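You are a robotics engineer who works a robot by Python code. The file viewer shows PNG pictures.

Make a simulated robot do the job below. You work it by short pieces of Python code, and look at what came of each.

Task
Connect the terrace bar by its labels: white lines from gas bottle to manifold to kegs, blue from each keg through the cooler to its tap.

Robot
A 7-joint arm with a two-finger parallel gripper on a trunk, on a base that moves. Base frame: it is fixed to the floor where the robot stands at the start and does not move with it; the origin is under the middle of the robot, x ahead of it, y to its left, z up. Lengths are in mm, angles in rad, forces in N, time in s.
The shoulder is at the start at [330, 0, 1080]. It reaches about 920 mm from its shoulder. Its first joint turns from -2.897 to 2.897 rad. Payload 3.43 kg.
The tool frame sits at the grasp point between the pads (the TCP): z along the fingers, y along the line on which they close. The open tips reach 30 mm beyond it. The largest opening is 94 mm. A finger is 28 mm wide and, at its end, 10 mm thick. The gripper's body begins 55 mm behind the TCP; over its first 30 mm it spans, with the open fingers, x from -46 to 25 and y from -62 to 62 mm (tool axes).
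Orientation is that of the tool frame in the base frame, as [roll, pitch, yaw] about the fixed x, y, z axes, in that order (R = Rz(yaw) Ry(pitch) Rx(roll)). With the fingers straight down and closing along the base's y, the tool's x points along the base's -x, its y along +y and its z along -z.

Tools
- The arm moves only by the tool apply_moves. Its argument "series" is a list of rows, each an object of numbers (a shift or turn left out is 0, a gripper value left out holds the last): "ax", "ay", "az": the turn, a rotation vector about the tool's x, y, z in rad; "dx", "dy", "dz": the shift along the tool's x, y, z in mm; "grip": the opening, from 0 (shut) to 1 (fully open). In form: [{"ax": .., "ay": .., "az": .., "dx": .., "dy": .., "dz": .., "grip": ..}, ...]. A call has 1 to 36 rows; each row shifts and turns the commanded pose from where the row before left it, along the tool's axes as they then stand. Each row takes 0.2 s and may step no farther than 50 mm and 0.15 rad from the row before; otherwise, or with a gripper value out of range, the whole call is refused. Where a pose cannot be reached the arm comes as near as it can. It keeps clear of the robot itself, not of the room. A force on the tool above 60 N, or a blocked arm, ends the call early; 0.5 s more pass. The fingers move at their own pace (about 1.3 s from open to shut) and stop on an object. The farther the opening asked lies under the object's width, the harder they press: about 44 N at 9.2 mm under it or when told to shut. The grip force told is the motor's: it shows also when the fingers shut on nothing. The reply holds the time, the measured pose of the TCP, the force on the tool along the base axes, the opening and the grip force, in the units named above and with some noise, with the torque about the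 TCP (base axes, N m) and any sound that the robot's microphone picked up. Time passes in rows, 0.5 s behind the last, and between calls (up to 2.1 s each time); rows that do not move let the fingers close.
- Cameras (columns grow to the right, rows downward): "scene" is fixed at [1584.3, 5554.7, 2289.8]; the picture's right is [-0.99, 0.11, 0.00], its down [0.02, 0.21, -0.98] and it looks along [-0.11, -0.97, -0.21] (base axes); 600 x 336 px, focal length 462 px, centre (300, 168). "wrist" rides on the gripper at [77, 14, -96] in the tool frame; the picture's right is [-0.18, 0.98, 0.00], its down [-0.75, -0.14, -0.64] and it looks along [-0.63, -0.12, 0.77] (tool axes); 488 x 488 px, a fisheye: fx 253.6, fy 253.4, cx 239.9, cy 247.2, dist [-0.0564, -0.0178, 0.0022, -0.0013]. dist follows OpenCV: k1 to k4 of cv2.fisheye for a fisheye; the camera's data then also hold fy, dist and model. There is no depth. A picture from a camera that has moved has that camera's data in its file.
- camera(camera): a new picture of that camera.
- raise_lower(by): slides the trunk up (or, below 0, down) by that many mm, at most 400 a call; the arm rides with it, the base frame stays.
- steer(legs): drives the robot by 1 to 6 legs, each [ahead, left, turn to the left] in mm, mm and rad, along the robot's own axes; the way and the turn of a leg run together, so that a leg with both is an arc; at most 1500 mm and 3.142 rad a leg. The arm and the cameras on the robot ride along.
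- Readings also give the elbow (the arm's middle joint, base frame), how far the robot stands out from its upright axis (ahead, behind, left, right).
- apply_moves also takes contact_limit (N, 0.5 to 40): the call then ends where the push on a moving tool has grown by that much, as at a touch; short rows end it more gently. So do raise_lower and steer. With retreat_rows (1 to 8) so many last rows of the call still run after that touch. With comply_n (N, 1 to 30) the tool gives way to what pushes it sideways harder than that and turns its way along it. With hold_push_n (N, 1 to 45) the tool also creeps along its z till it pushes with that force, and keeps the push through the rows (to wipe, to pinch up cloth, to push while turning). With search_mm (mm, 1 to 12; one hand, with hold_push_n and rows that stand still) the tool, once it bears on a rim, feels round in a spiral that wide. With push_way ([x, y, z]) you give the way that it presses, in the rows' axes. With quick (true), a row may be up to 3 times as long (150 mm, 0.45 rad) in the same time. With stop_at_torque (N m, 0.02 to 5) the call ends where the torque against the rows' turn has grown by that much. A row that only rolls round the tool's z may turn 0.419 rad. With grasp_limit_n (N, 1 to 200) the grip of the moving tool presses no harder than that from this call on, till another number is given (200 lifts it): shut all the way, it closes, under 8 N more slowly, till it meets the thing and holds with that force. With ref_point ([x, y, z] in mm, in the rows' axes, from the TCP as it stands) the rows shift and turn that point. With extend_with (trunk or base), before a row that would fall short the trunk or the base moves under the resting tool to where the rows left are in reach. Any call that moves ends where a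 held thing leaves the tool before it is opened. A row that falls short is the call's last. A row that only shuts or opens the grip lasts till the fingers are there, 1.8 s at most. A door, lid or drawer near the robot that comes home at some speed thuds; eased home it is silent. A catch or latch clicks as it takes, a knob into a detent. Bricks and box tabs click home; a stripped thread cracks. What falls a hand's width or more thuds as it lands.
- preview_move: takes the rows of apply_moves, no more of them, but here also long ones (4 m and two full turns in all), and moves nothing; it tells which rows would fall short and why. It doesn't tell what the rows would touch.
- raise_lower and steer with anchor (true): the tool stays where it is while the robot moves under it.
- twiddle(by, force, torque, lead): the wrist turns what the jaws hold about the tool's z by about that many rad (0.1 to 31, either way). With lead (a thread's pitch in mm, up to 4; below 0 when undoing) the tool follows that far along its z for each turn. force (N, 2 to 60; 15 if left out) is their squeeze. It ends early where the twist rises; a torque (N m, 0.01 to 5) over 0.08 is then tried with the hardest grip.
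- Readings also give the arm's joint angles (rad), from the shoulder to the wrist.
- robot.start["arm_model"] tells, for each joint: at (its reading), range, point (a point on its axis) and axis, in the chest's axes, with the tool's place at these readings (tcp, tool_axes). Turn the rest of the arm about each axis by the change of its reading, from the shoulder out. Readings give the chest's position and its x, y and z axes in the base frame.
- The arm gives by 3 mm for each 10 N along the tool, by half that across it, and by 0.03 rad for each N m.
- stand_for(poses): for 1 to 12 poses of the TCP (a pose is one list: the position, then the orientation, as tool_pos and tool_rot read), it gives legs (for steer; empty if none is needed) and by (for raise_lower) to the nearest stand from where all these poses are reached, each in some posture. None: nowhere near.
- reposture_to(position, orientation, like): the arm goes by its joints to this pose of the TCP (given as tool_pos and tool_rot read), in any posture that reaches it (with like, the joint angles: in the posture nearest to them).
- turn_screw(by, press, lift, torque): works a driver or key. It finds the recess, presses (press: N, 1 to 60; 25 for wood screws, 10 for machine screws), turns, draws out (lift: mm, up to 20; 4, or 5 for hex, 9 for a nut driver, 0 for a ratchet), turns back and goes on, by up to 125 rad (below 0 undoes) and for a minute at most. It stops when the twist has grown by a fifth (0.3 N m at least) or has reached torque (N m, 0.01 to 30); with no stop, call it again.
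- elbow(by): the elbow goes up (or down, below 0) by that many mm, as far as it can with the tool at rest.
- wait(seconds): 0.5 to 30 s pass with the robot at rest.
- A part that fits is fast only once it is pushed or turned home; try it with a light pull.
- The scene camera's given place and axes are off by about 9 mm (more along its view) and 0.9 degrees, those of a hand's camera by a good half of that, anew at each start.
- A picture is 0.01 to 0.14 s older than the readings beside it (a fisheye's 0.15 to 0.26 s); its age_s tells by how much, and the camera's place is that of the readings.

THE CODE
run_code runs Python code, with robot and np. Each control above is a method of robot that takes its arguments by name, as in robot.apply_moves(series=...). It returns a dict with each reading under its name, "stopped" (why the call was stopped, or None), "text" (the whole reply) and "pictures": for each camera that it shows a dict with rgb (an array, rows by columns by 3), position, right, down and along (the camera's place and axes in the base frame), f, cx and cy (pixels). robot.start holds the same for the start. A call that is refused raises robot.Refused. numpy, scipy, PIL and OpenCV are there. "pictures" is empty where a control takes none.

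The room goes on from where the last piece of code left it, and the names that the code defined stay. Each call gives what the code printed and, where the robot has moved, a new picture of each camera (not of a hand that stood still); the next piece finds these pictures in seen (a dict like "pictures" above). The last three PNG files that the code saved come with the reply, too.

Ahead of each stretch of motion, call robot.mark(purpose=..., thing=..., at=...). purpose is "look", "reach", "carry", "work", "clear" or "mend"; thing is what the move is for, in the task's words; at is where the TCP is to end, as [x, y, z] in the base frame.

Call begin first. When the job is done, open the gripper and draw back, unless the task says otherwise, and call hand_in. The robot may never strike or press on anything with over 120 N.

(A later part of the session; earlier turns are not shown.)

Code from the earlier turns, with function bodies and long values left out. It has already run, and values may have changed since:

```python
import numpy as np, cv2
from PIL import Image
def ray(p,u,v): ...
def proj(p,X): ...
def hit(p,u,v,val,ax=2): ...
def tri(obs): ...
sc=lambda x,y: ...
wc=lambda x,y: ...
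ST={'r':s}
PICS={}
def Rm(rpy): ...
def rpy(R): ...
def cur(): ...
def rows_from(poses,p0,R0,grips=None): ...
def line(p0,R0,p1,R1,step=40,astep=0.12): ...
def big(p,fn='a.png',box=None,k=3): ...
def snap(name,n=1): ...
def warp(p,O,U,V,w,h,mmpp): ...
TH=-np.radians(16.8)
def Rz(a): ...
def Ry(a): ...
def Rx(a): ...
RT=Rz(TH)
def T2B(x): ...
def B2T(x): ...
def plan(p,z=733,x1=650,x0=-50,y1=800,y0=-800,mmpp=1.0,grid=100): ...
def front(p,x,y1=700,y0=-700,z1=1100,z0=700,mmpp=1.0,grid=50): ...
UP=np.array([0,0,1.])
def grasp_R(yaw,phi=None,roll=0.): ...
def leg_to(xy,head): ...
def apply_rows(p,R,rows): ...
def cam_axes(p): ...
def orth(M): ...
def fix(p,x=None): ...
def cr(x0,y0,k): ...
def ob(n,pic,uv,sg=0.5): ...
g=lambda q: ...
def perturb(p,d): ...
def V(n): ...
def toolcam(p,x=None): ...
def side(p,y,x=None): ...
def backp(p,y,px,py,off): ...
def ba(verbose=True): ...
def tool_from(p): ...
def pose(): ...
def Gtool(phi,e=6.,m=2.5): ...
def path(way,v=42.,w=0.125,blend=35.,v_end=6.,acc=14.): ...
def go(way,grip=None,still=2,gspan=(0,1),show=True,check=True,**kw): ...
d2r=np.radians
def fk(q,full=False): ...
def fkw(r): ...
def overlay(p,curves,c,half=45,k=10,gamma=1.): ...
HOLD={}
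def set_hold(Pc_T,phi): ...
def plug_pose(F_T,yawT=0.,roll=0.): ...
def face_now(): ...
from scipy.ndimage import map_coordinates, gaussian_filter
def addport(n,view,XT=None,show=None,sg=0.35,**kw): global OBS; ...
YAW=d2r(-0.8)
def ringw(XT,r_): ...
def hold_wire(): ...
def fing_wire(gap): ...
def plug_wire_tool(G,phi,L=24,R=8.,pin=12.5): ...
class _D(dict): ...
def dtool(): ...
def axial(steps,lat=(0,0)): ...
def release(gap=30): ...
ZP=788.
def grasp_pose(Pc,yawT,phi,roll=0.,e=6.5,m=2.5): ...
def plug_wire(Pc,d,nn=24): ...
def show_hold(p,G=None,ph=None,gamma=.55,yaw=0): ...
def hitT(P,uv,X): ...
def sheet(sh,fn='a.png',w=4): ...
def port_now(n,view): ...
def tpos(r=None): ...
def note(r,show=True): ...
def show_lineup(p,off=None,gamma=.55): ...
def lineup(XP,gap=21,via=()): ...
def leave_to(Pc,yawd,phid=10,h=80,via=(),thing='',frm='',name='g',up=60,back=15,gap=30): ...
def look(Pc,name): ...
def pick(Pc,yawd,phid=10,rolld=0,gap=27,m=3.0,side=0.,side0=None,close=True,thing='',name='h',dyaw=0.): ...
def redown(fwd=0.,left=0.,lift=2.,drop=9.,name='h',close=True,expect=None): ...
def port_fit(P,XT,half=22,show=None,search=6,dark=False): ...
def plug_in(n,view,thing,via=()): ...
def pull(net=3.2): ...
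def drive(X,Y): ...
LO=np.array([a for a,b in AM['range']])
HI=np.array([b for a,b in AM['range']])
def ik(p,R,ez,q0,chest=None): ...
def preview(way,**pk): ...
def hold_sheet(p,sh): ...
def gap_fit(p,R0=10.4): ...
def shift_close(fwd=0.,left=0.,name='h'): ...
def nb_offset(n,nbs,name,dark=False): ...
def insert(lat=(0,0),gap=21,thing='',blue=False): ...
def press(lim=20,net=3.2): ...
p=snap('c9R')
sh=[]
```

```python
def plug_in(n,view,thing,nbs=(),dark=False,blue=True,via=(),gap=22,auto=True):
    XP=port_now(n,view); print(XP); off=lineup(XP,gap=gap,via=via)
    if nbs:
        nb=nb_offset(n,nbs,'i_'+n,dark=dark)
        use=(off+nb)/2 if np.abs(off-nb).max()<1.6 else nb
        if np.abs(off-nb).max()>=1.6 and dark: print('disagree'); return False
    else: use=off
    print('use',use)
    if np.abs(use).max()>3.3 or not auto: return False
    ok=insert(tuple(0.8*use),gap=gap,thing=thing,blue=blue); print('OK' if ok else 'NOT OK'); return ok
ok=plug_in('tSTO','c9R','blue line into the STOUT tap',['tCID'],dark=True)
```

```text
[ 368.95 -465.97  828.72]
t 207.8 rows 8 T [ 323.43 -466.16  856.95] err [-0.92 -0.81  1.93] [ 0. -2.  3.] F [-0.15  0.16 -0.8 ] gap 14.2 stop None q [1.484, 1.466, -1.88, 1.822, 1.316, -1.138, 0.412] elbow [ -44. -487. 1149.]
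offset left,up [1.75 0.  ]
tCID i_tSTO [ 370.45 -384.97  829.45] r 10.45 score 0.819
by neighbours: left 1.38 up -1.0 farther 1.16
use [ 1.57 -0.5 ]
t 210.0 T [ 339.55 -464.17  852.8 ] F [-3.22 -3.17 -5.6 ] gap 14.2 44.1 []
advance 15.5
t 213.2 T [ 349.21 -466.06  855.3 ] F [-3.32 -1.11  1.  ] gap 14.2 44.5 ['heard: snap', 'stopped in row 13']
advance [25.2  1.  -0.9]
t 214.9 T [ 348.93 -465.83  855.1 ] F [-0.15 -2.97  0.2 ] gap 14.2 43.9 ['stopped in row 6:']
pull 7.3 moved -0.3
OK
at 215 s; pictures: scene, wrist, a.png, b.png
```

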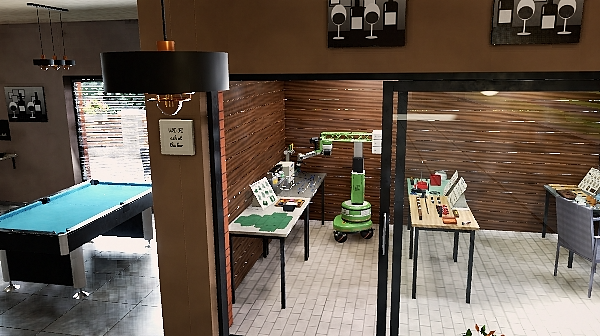

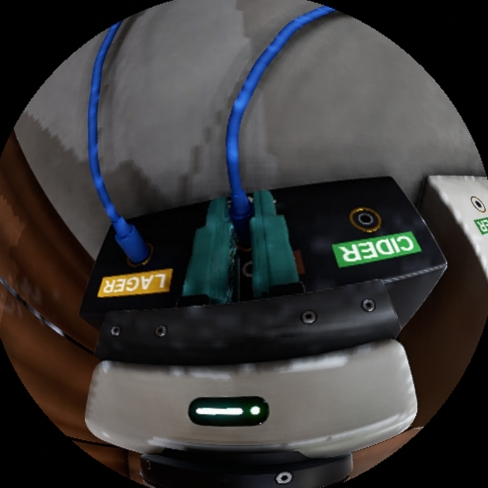

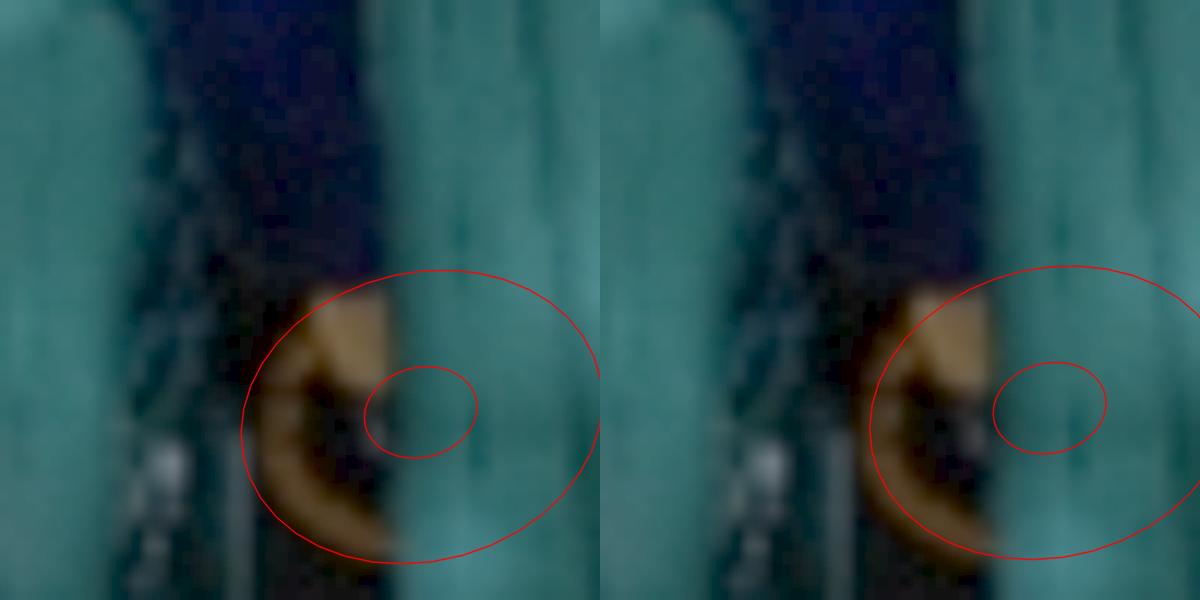

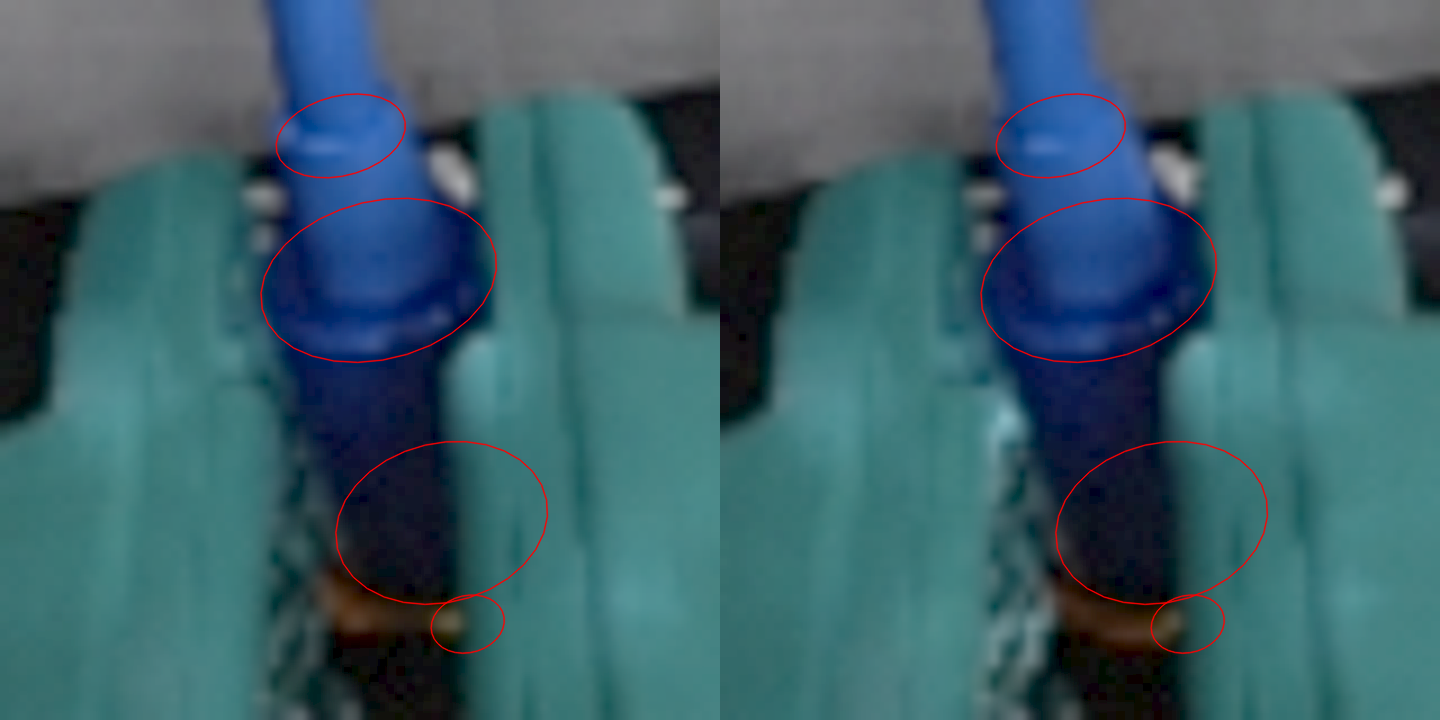

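```python
leave_to([265,100],82,phid=23,h=85,via=[(T2B([275,-250,925]),grasp_R(d2r(35)+TH,d2r(15)))],thing='stout tap line, other plug',frm='plug in the STOUT tap',name='g9L')
```

```text
t 220.1 rows 21 T [256.86  52.72 890.35] err [-1.54 -0.34 -2.09] [-2.  3. -8.] F [ 0.23 -0.77 -0.6 ] gap 30.3 stop None q [0.801, 1.346, -1.881, 2.382, 1.112, -1.138, 0.218] elbow [ 162. -359. 1102.]
at 220 s; pictures: scene, wrist, a.png, b.png
```

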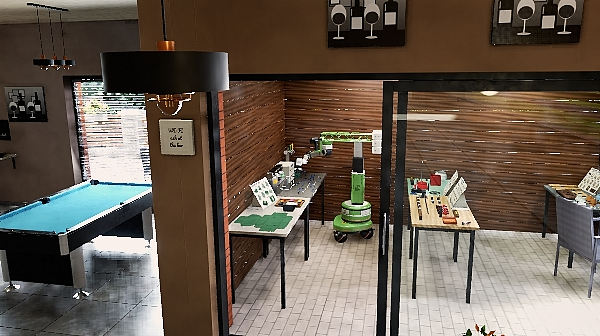

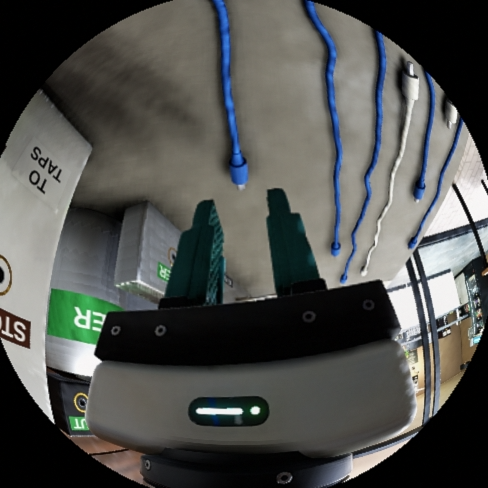

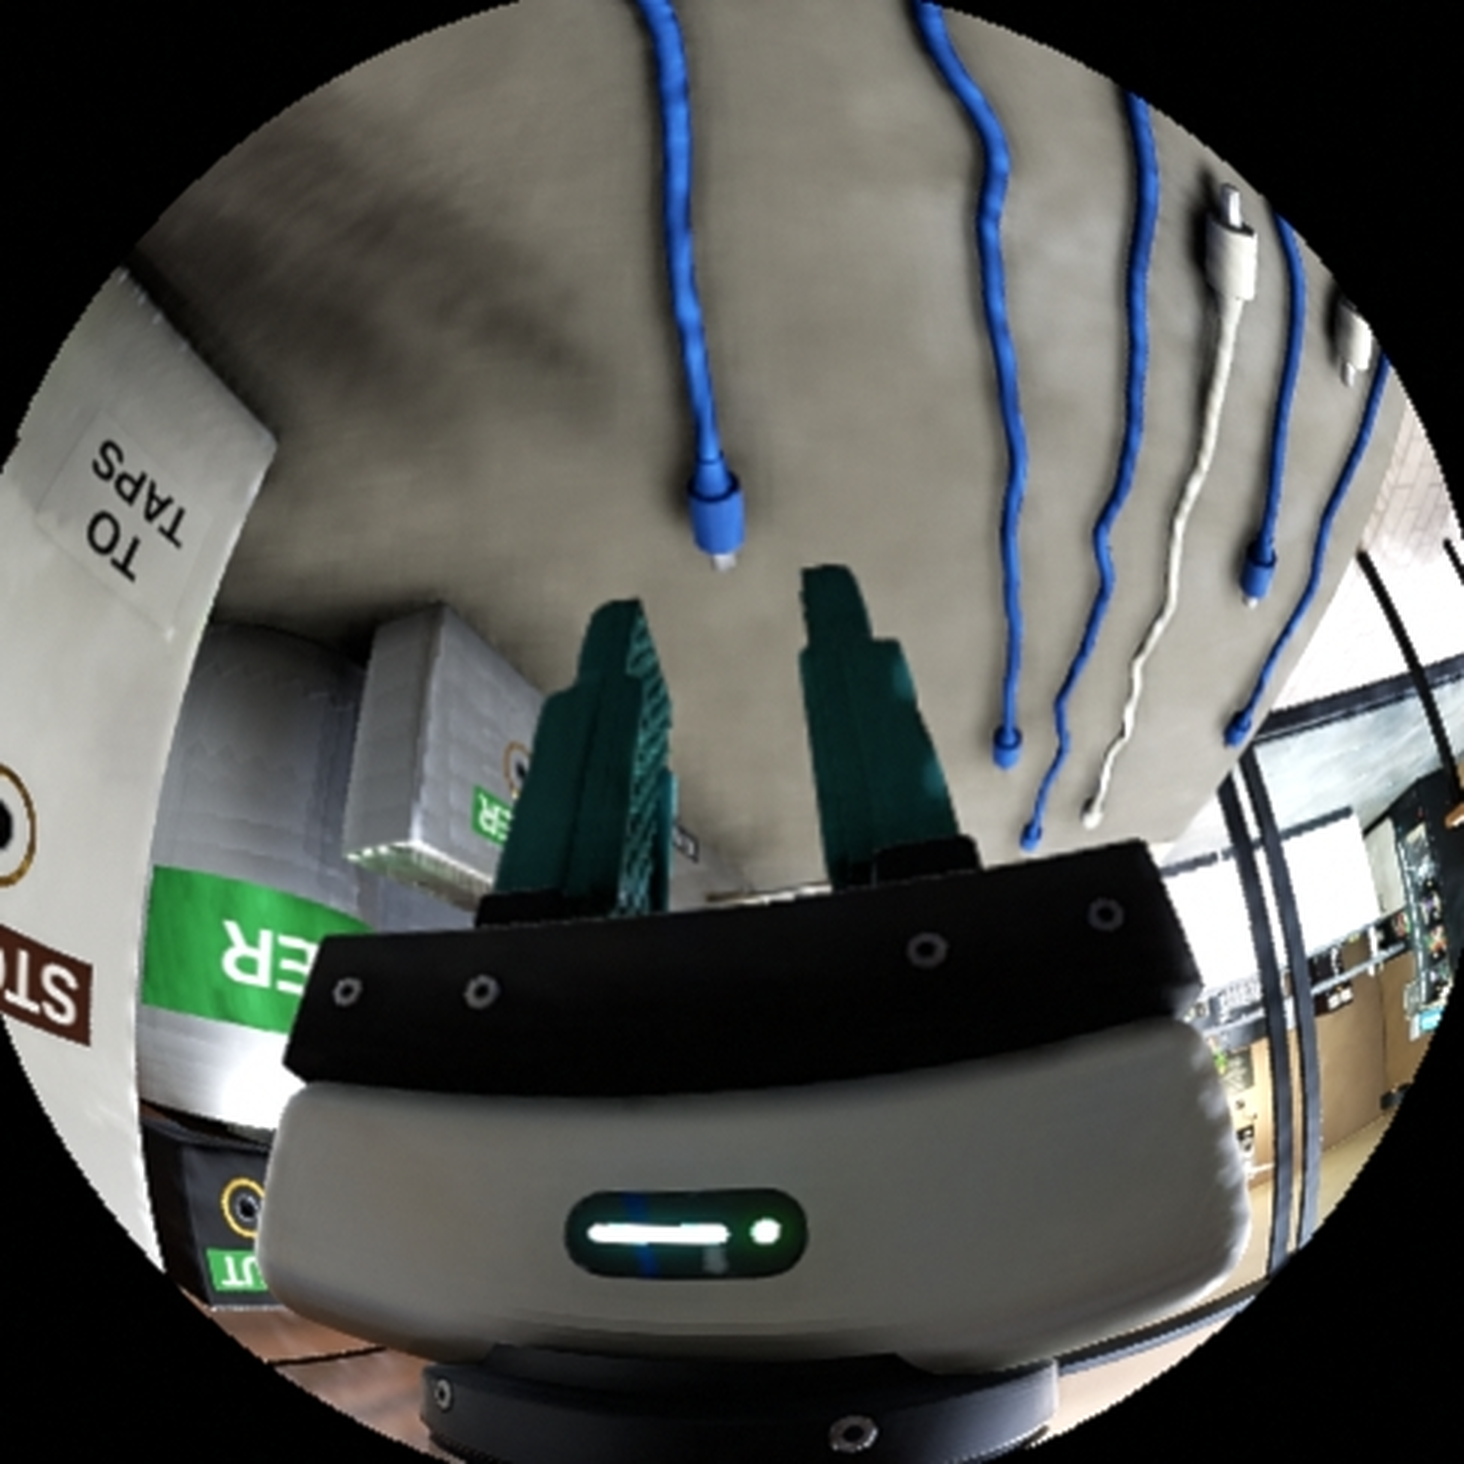

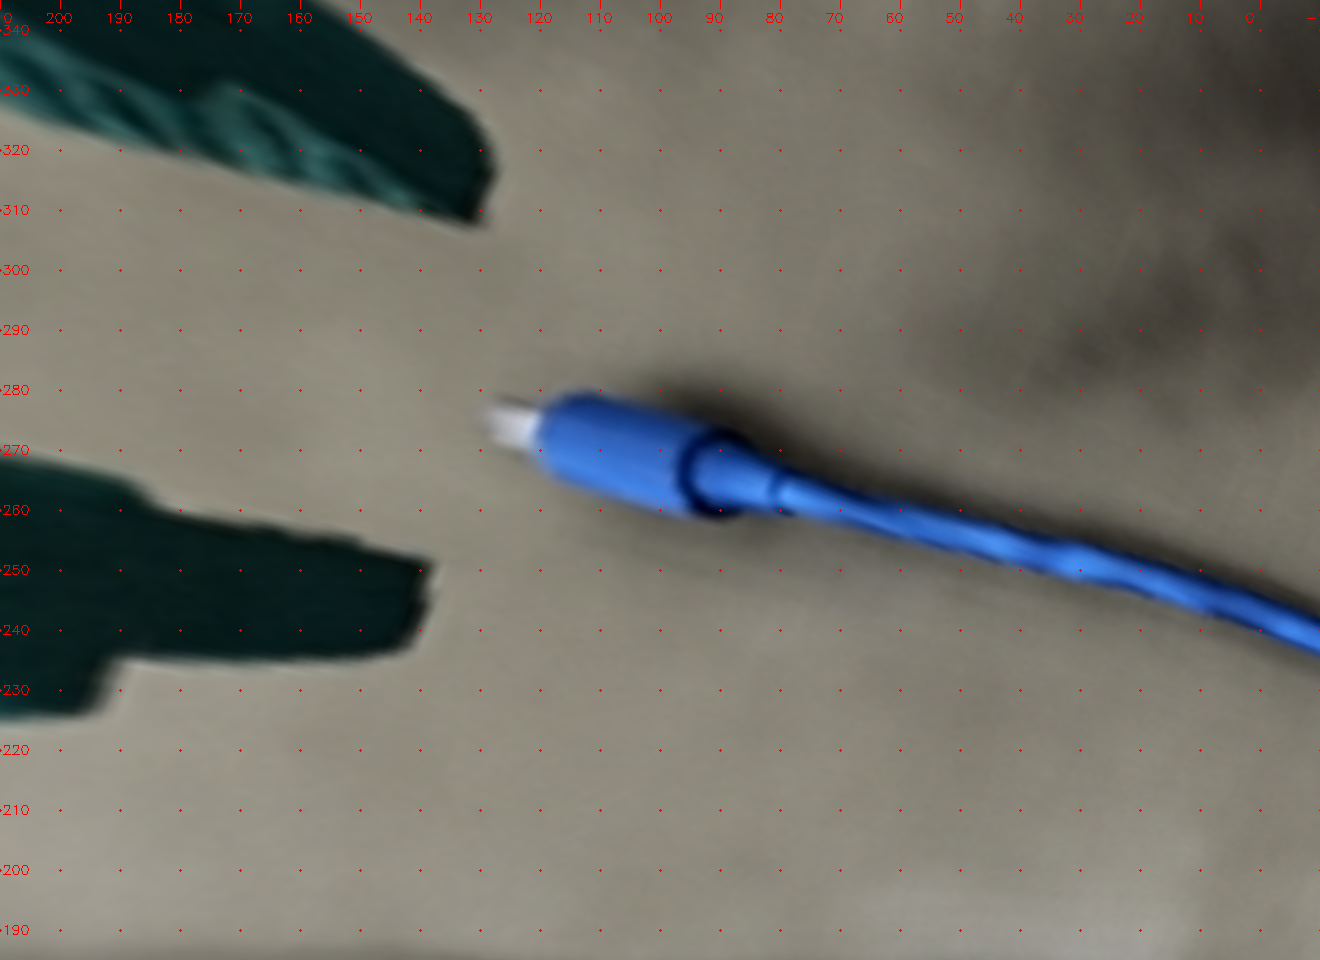

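```python
pick([269,102.8],76,phid=23,gap=28,m=4.5,close=False,thing='stout tap line, other plug',name='h9L')
```

```text
>> ['stopped in row 14']
touch True off plan [ 1.39 -0.88  0.4 ] F [-0.68  0.53  1.7 ]
at 225 s; pictures: scene, wrist, a.png
```

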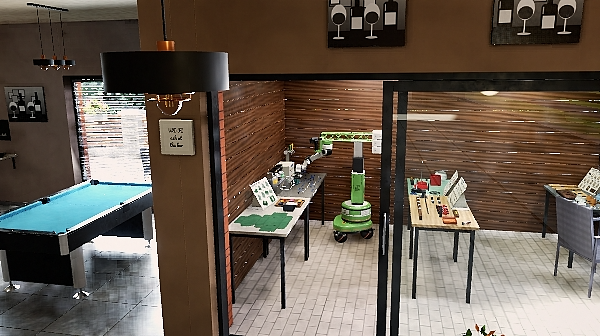

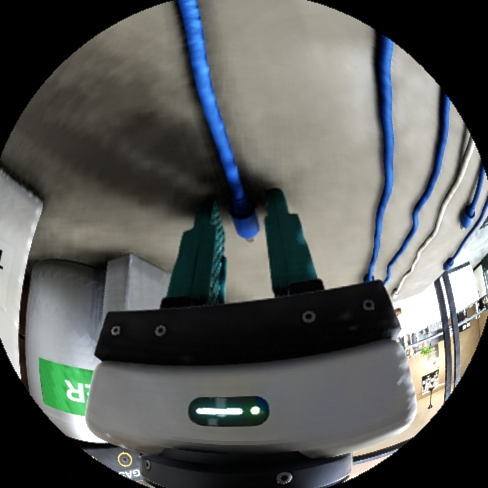

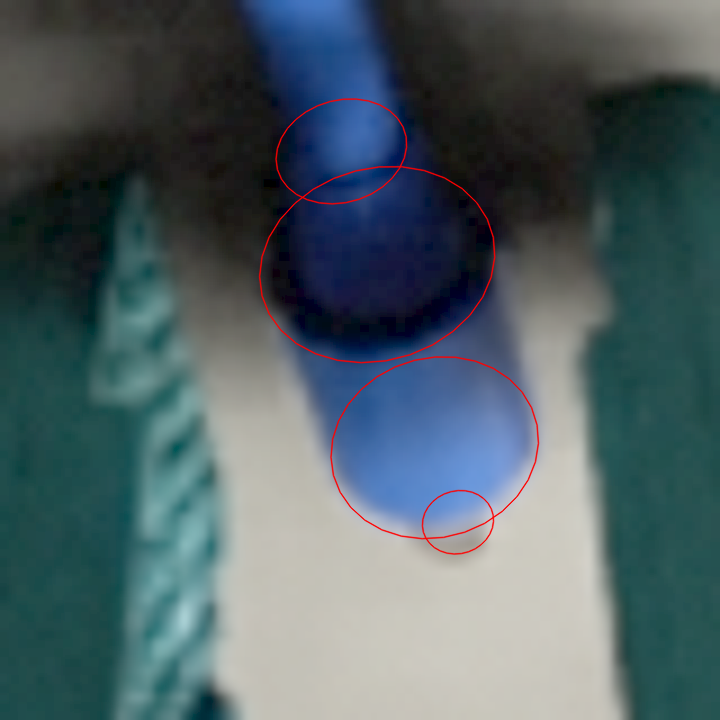

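```python
shift_close(0,0,'h9L')
HOLD.update(G=Gtool(d2r(23),6.5,3.2),phi=d2r(24.5))
robot.mark(purpose='carry',thing='stout tap line to the cooler, TO TAPS row',at=list(plug_pose([373,-95.5,829],YAW)[0]))
go([plug_pose([282,100,855],d2r(62)),plug_pose([322,20,855],d2r(18)),plug_pose([340,-28,834],YAW)],still=4)
p=snap('c9L'); big(p,'b.png'); sh=[]
for n in('cbSTO','cbCID'): addport(n,'c9L',show=sh)
addport('mCID','c9L',show=sh)
hold_sheet(p,sh); x,DV,PT=ba(False)
```

```text
t 226.2 T [266.82  85.36 813.  ] F [ 0.61 -0.65  2.3 ] gap 13.1 44.1 []
t 229.9 rows 18 T [312.94 -27.91 859.53] err [ 0.5  -0.3   0.05] [ 2.  1. -1.] F [ 0.81 -0.28  0.7 ] gap 13.1 stop None q [0.894, 0.984, -1.902, 2.32, 0.501, -1.693, 1.412] elbow [ 106. -339.  984.]
cbSTO c9L [373.54 -95.97 828.73] r 10.5 score 1.02
cbCID c9L [ 371.79 -246.7   828.54] r 10.1 score 0.872
mCID c9L [375.07 163.51 825.04] r 10.25 score 0.685
cost 75.7 x [-0.0101, -0.0094, 0.0067, -0.3965, -1.4088, -6.6244] zp [789.42  13.5   29.08] fing [ 1.2  0.5  0.5 -1.   0.8 -0.5  1.2  0.3 -1.5  0.7 -1.6 -1. ]
at 230 s; pictures: scene, wrist, b.png, a.png
```

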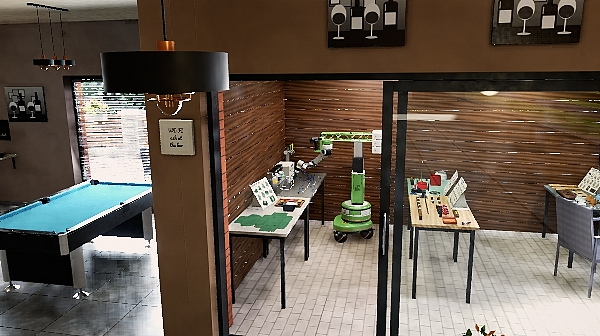

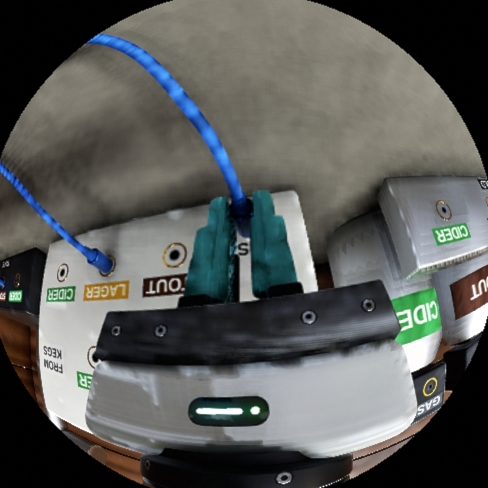

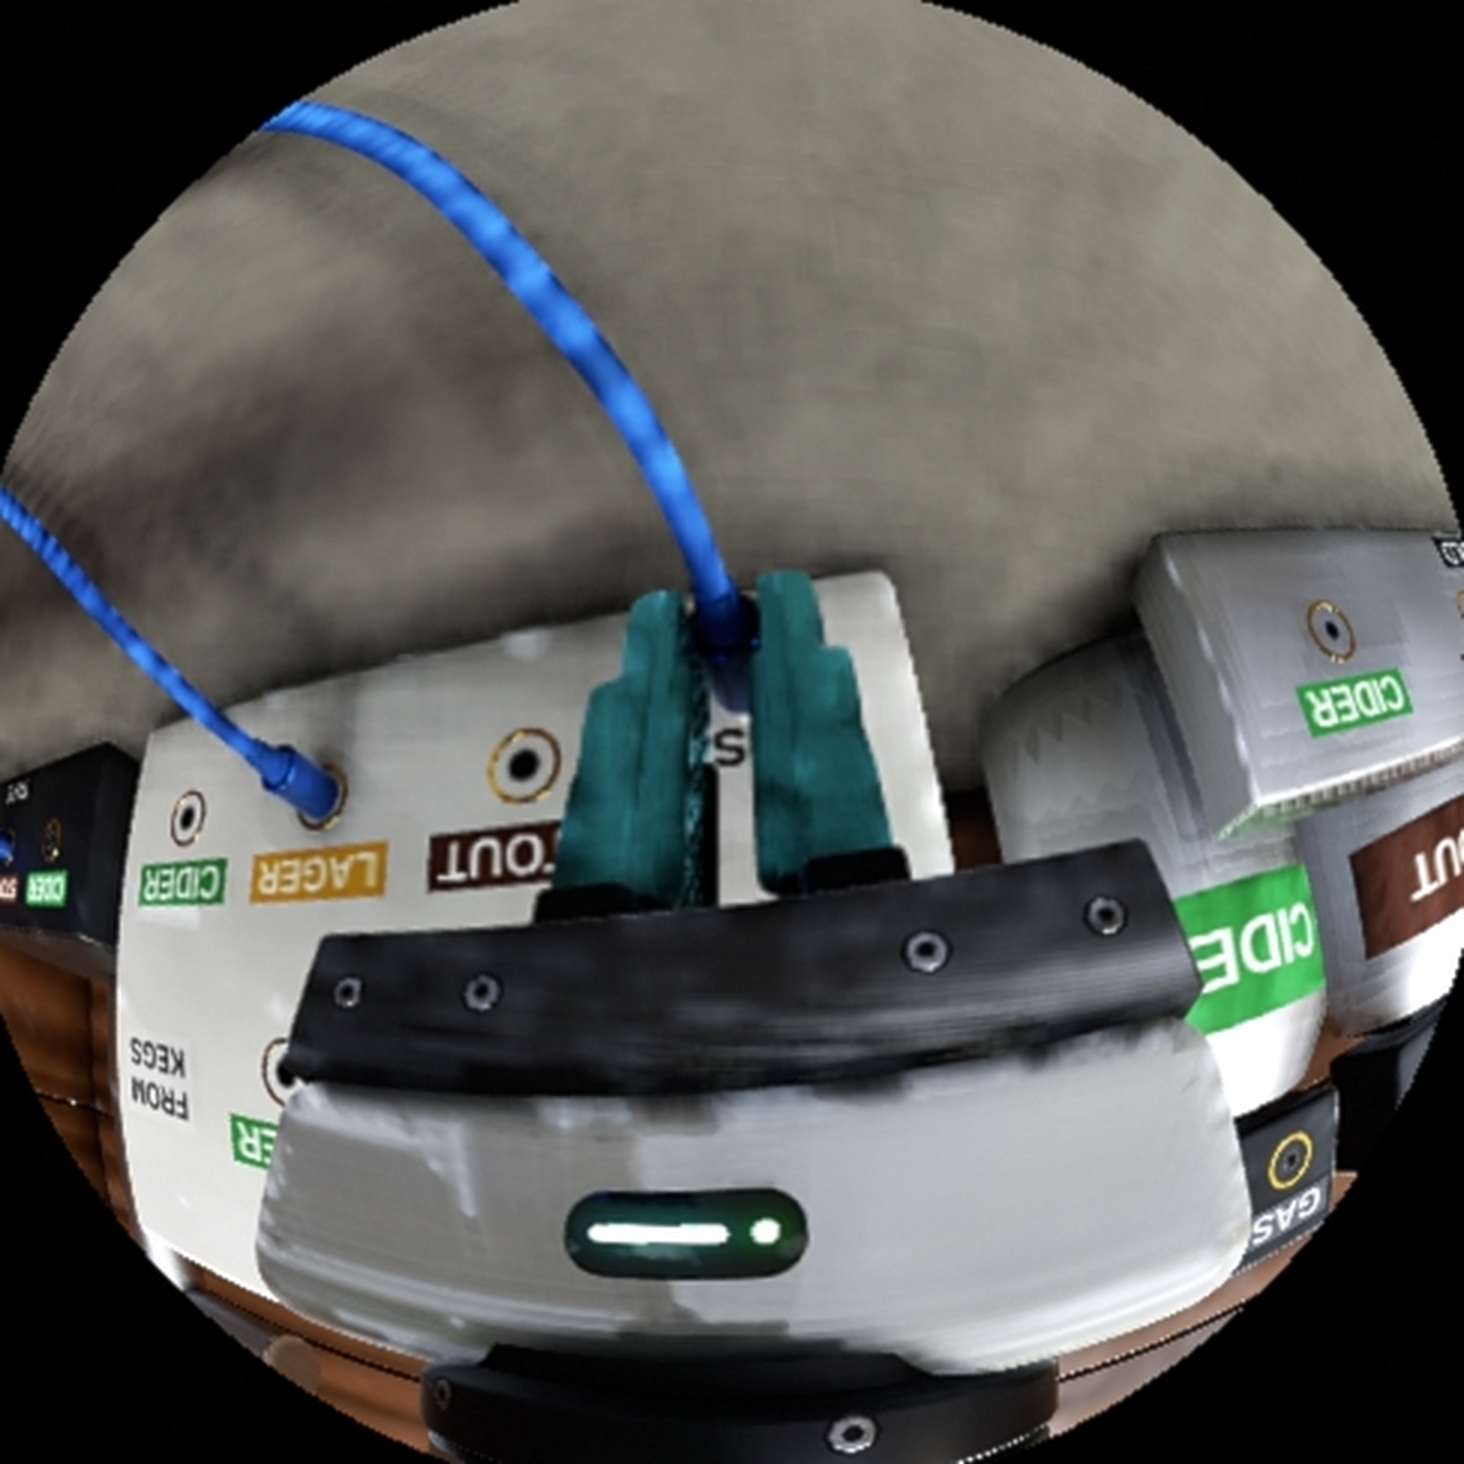

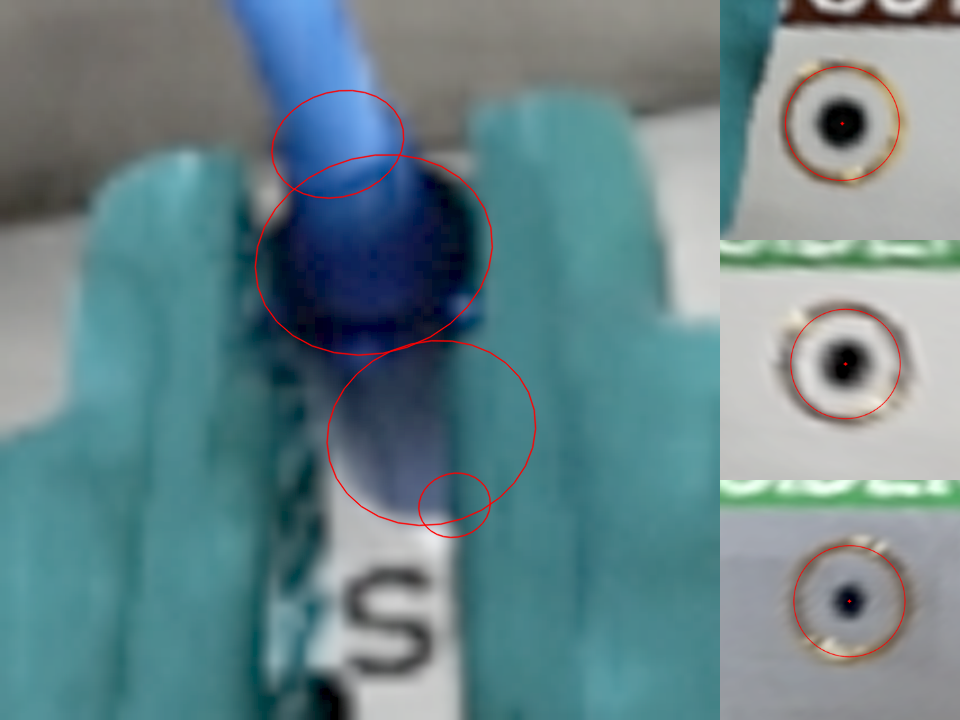

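```python
def gap_fit(p,R0=10.4):
    tc=toolcam(p); d=dtool();u=np.array([-np.sin(HOLD['phi']),0,-np.cos(HOLD['phi'])]);c=HOLD['port_tool'];Y=np.array([0,1.,0])
    im=p['rgb'].astype(float); br=np.clip(np.minimum(im[...,0]-im[...,2],2*(im[...,1]-im[...,2])),0,None)*(im[...,0]>im[...,1])
    if HOLD.get('light'): br=br*0.5-im[...,2]*0.5; R0=10.6
    br=gaussian_filter(br,.5); t=np.radians(np.arange(-95,-4,3.))
    def smp(a,b,r_):
        uv=proj(tc,c+a*Y+b*u+r_*(np.cos(t)[:,None]*u+np.sin(t)[:,None]*Y)); return map_coordinates(br,[uv[:,1],uv[:,0]],order=1)
    if not HOLD.get('light'): t=np.radians(np.arange(-130,31,4.))
    sc=lambda a,b:np.sum(np.minimum(smp(a,b,R0)-smp(a,b,R0-2.3),smp(a,b,R0)-smp(a,b,R0+2.3)))
    gs=np.arange(-4.5,4.6,.25); best=max((sc(a,b),a,b) for a in gs for b in gs); return np.array(best[1:])
ZB=0.6; HOLD['light']=True
ok=plug_in('cbSTO','c9L','stout tap line into the cooler',['cbCID'])
```

```text
[373.87 -96.15 828.66]
t 231.6 rows 8 T [322.68 -94.63 855.64] err [-1.63  0.83  0.9 ] [-6.  2. -1.] F [ 0.2  -0.67 -0.5 ] gap 13.1 stop None q [1.079, 1.033, -1.946, 2.327, 0.524, -1.585, 1.29] elbow [  68. -385.  997.]
offset left,up [0.25 0.75]
cbCID i_cbSTO [ 371.54 -245.84  829.58] r 10.45 score 0.921
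by neighbours: left -0.2 up -0.12 farther 1.46
use [0.02 0.31]
t 233.5 T [338.43 -94.41 855.3 ] F [-6.24 -0.42 -1.3 ] gap 13.1 44.1 []
advance 15.5
t 236.4 T [346.02 -94.63 855.7 ] F [-6.33 -2.22  1.  ] gap 13.1 43.9 ['heard: snap', 'stopped in row 12']
advance [23.1 -1.   1.1]
t 238.5 T [345.73 -94.72 855.3 ] F [-0.67 -0.2  -2.1 ] gap 13.1 44.3 ['stopped in row 8:']
pull 8.0 moved -0.3
OK
at 238 s; pictures: scene, wrist, a.png, b.png
```

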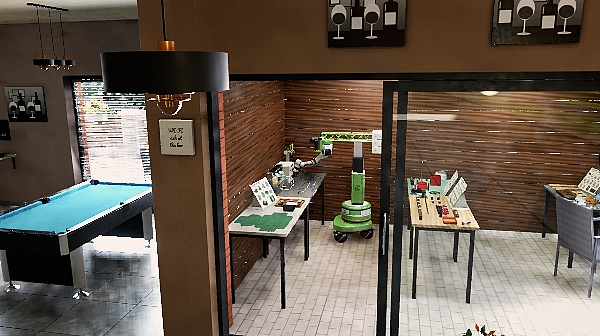

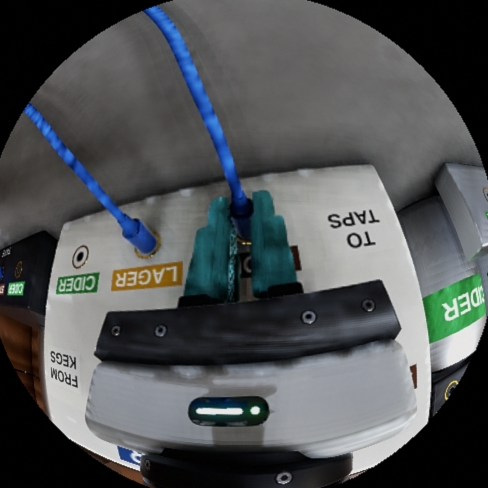

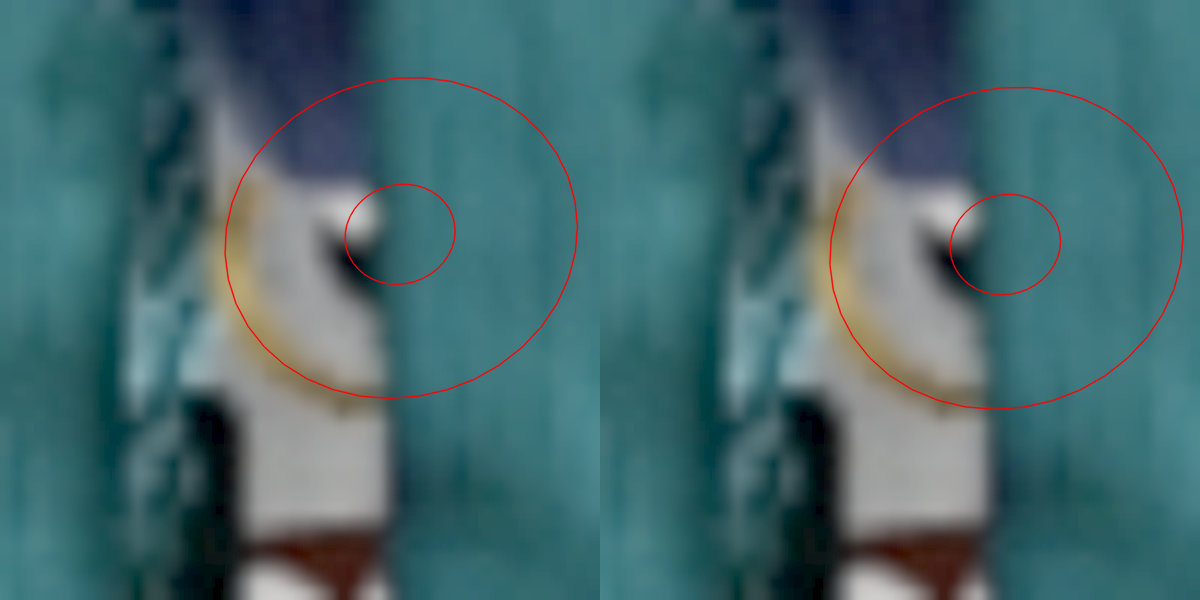

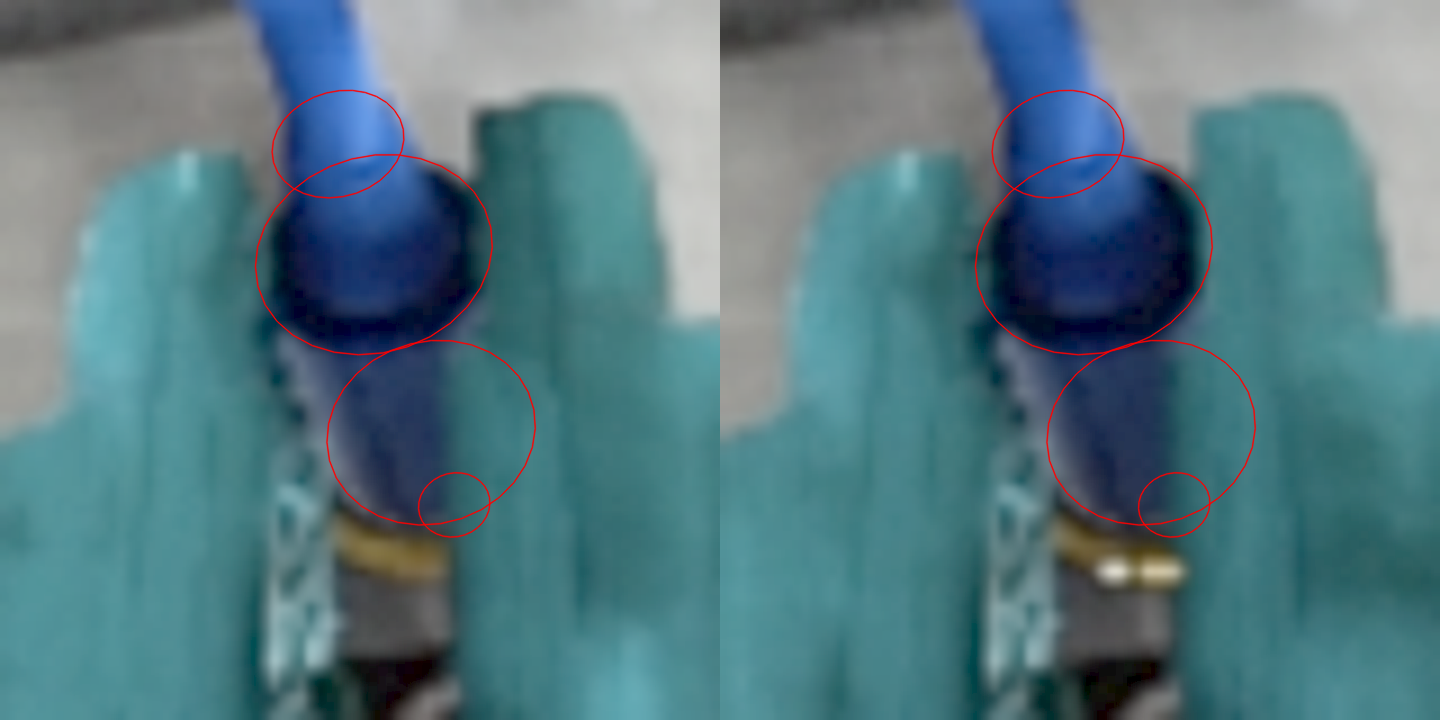

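```python
p0,R0=pose(); w0=(p0+UP*60-RT[:,0]*35,R0)
robot.mark(purpose='clear',thing='plug in the cooler, STOUT to taps',at=list(w0[0])); release()
pg,Rg=grasp_pose([98,36,ZP],d2r(-90),d2r(10))
robot.mark(purpose='reach',thing='white line for the stout keg, right plug',at=list(pg))
hov=pg-Rg[:,2]*150-RT[:,1]*392
go([w0,(hov,grasp_R(d2r(-80)+TH,d2r(10)))],still=4,blend=25)
p=snap('v5'); big(p)
Image.fromarray(plan(fix(p),z=785,x1=400,x0=-40,y1=0,y0=-650,mmpp=0.45,grid=50)).save('b.png')
```

```text
t 247.6 rows 20 T [  99.37 -322.23  961.99] err [ 1.37 -0.79  0.96] [2. 4. 5.] F [ 0.75  0.64 -1.  ] gap 29.8 stop None q [-0.494, 1.258, 1.518, 2.41, -1.316, -1.682, -0.483] elbow [ 219.    9. 1087.]
at 248 s; pictures: scene, wrist, a.png, b.png
```

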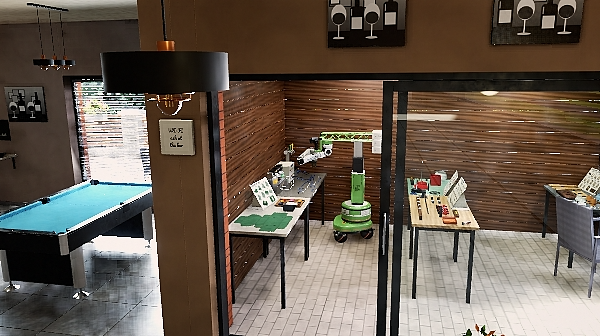

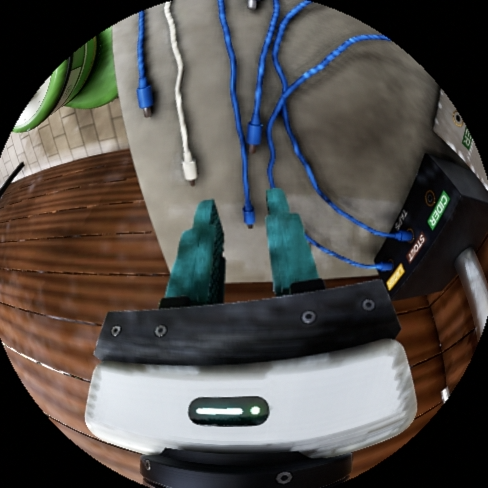

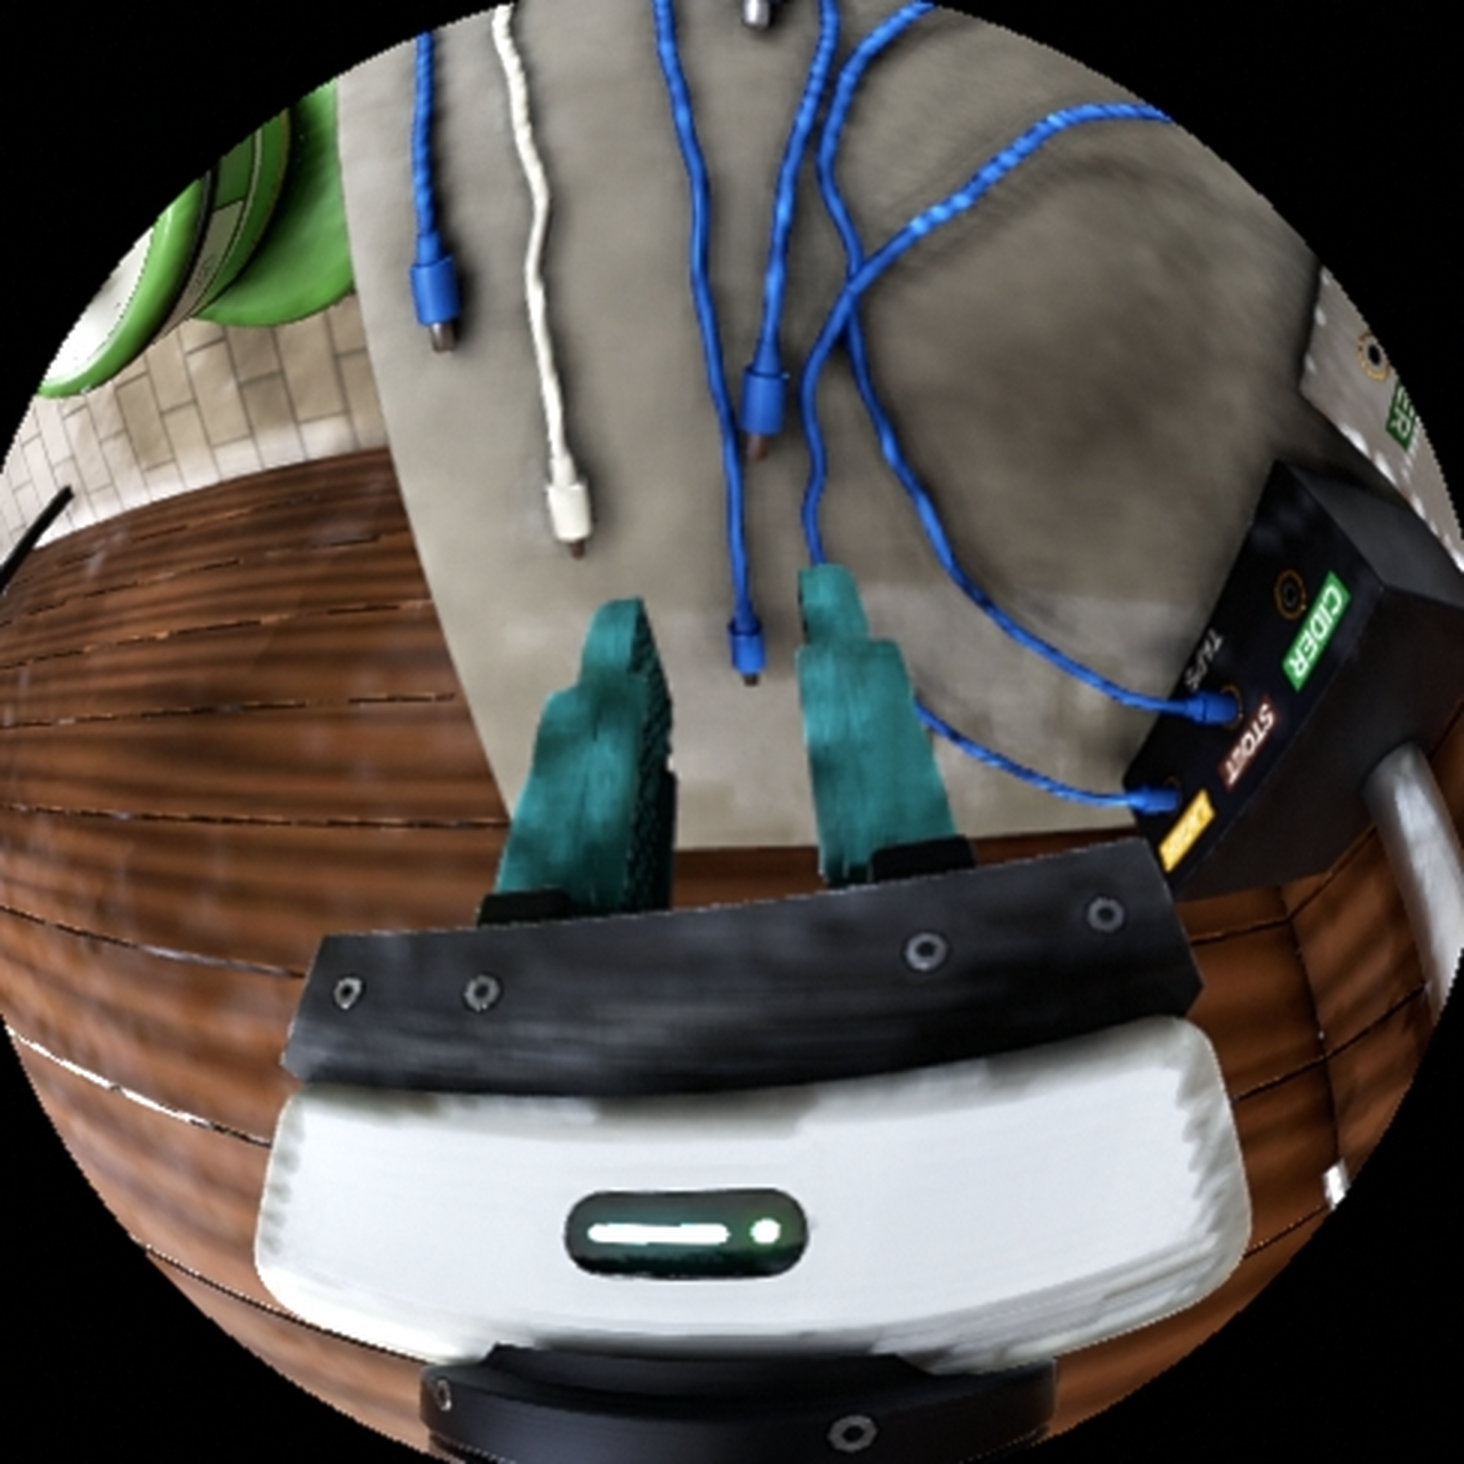

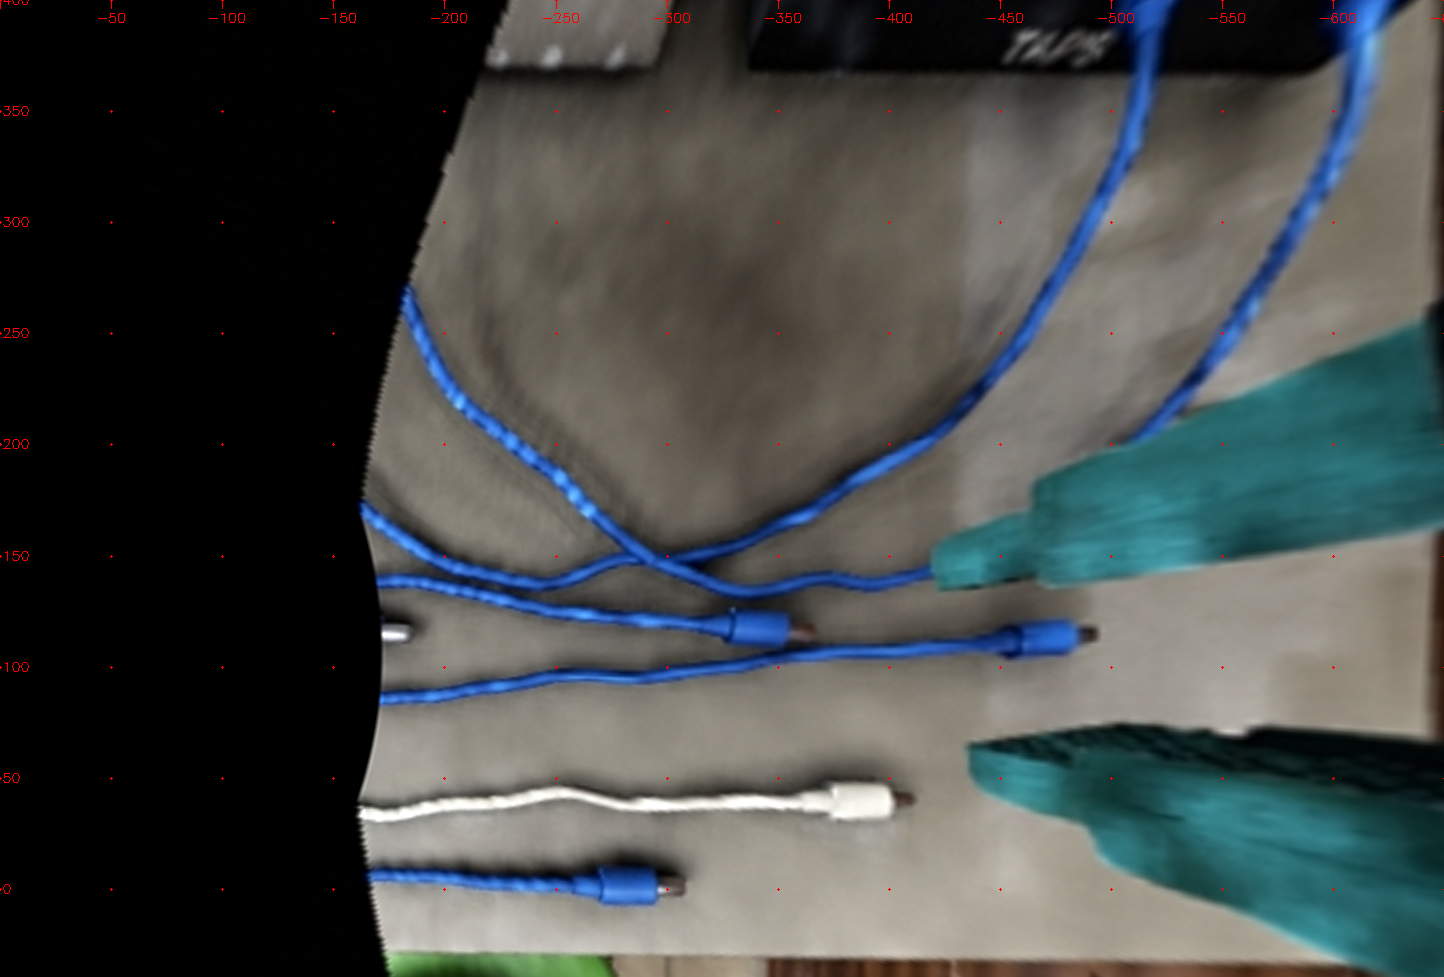

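```python
def check(way,ez=None,chest=None,q=None,start=None):
    r=ST['r']; q=np.array(r['joint angles']) if q is None else q; ez=r['elbow'][2]-r['chest position'][2] if ez is None else ez
    ps=path([start or pose()]+way); Q=[];E=[];err=0
    for p_,R_ in ps:
        q,e,el=ik(p_,R_,ez,q,chest); Q.append(q);E.append(el);err=max(err,e)
    Q=np.array(Q);E=np.array(E); mg=np.minimum(Q-LO,HI-Q).min(0)
    print('margins',mg,'err',round(err,1),'end q',Q[-1],'elbow x max',E[:,0].max().round(0),'end',E[-1].round(0)); return Q[-1]
phi=d2r(10); HOLD.update(G=Gtool(phi,7,3),phi=phi)
g4R=grasp_pose([98,36,ZP],d2r(-90),phi); h4R=(g4R[0]-g4R[1][:,2]*70,g4R[1])
w=[(T2B([165,-120,900]),grasp_R(d2r(-85)+TH,phi)),h4R]
q=check(w+[g4R]); 
q=check([plug_pose([140,30,850],d2r(-60)),plug_pose([300,190,845],d2r(-10)),plug_pose([377,280,824],0)],q=q,start=g4R)
g4L=grasp_pose([108,483,ZP],d2r(90),phi)
q=check([(g4L[0]+UP*80,g4L[1]),g4L],q=q,start=plug_pose([377,280,824],0))
q=check([plug_pose([130,400,900],d2r(60)),plug_pose([458,305,1002],0)],q=q,start=g4L,ez=-40)
g2L=grasp_pose([35,66,ZP],d2r(90),phi)
q=check([(g2L[0]+UP*80,g2L[1]),g2L],q=q,start=plug_pose([458,305,1002],0),ez=-80)
```

```text
margins [0.92 0.86 0.56 0.12 1.5  0.34 1.74] err 0.0 end q [-1.9   1.3   2.01  2.15 -1.27 -1.31  1.25] elbow x max 207.0 end [-192.  220. 1087.]
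margins [0.96 0.86 0.57 0.37 1.54 0.59 1.8 ] err 0.0 end q [-1.37  1.25  1.49  1.07 -1.3  -1.32  0.3 ] elbow x max -1.0 end [  -1.  212. 1087.]
margins [1.08 0.91 1.02 0.9  1.57 0.48 2.2 ] err 0.0 end q [-1.76  1.26  1.54  0.94 -1.17 -1.28 -0.8 ] elbow x max -9.0 end [-137.  229. 1087.]
margins [0.95 0.66 0.54 0.64 1.23 0.33 2.17] err 0.0 end q [-1.04  1.4   0.88  0.68 -0.99 -1.68  0.5 ] elbow x max 103.0 end [ 103.  178. 1161.]
margins [0.87 0.76 0.42 0.07 1.62 0.2  0.8 ] err 0.0 end q [-1.92  1.41  2.14  2.41 -0.88 -1.43 -2.21] elbow x max 96.0 end [-203.  227. 1121.]
at 248 s; pictures: none, as the robot has not moved
```

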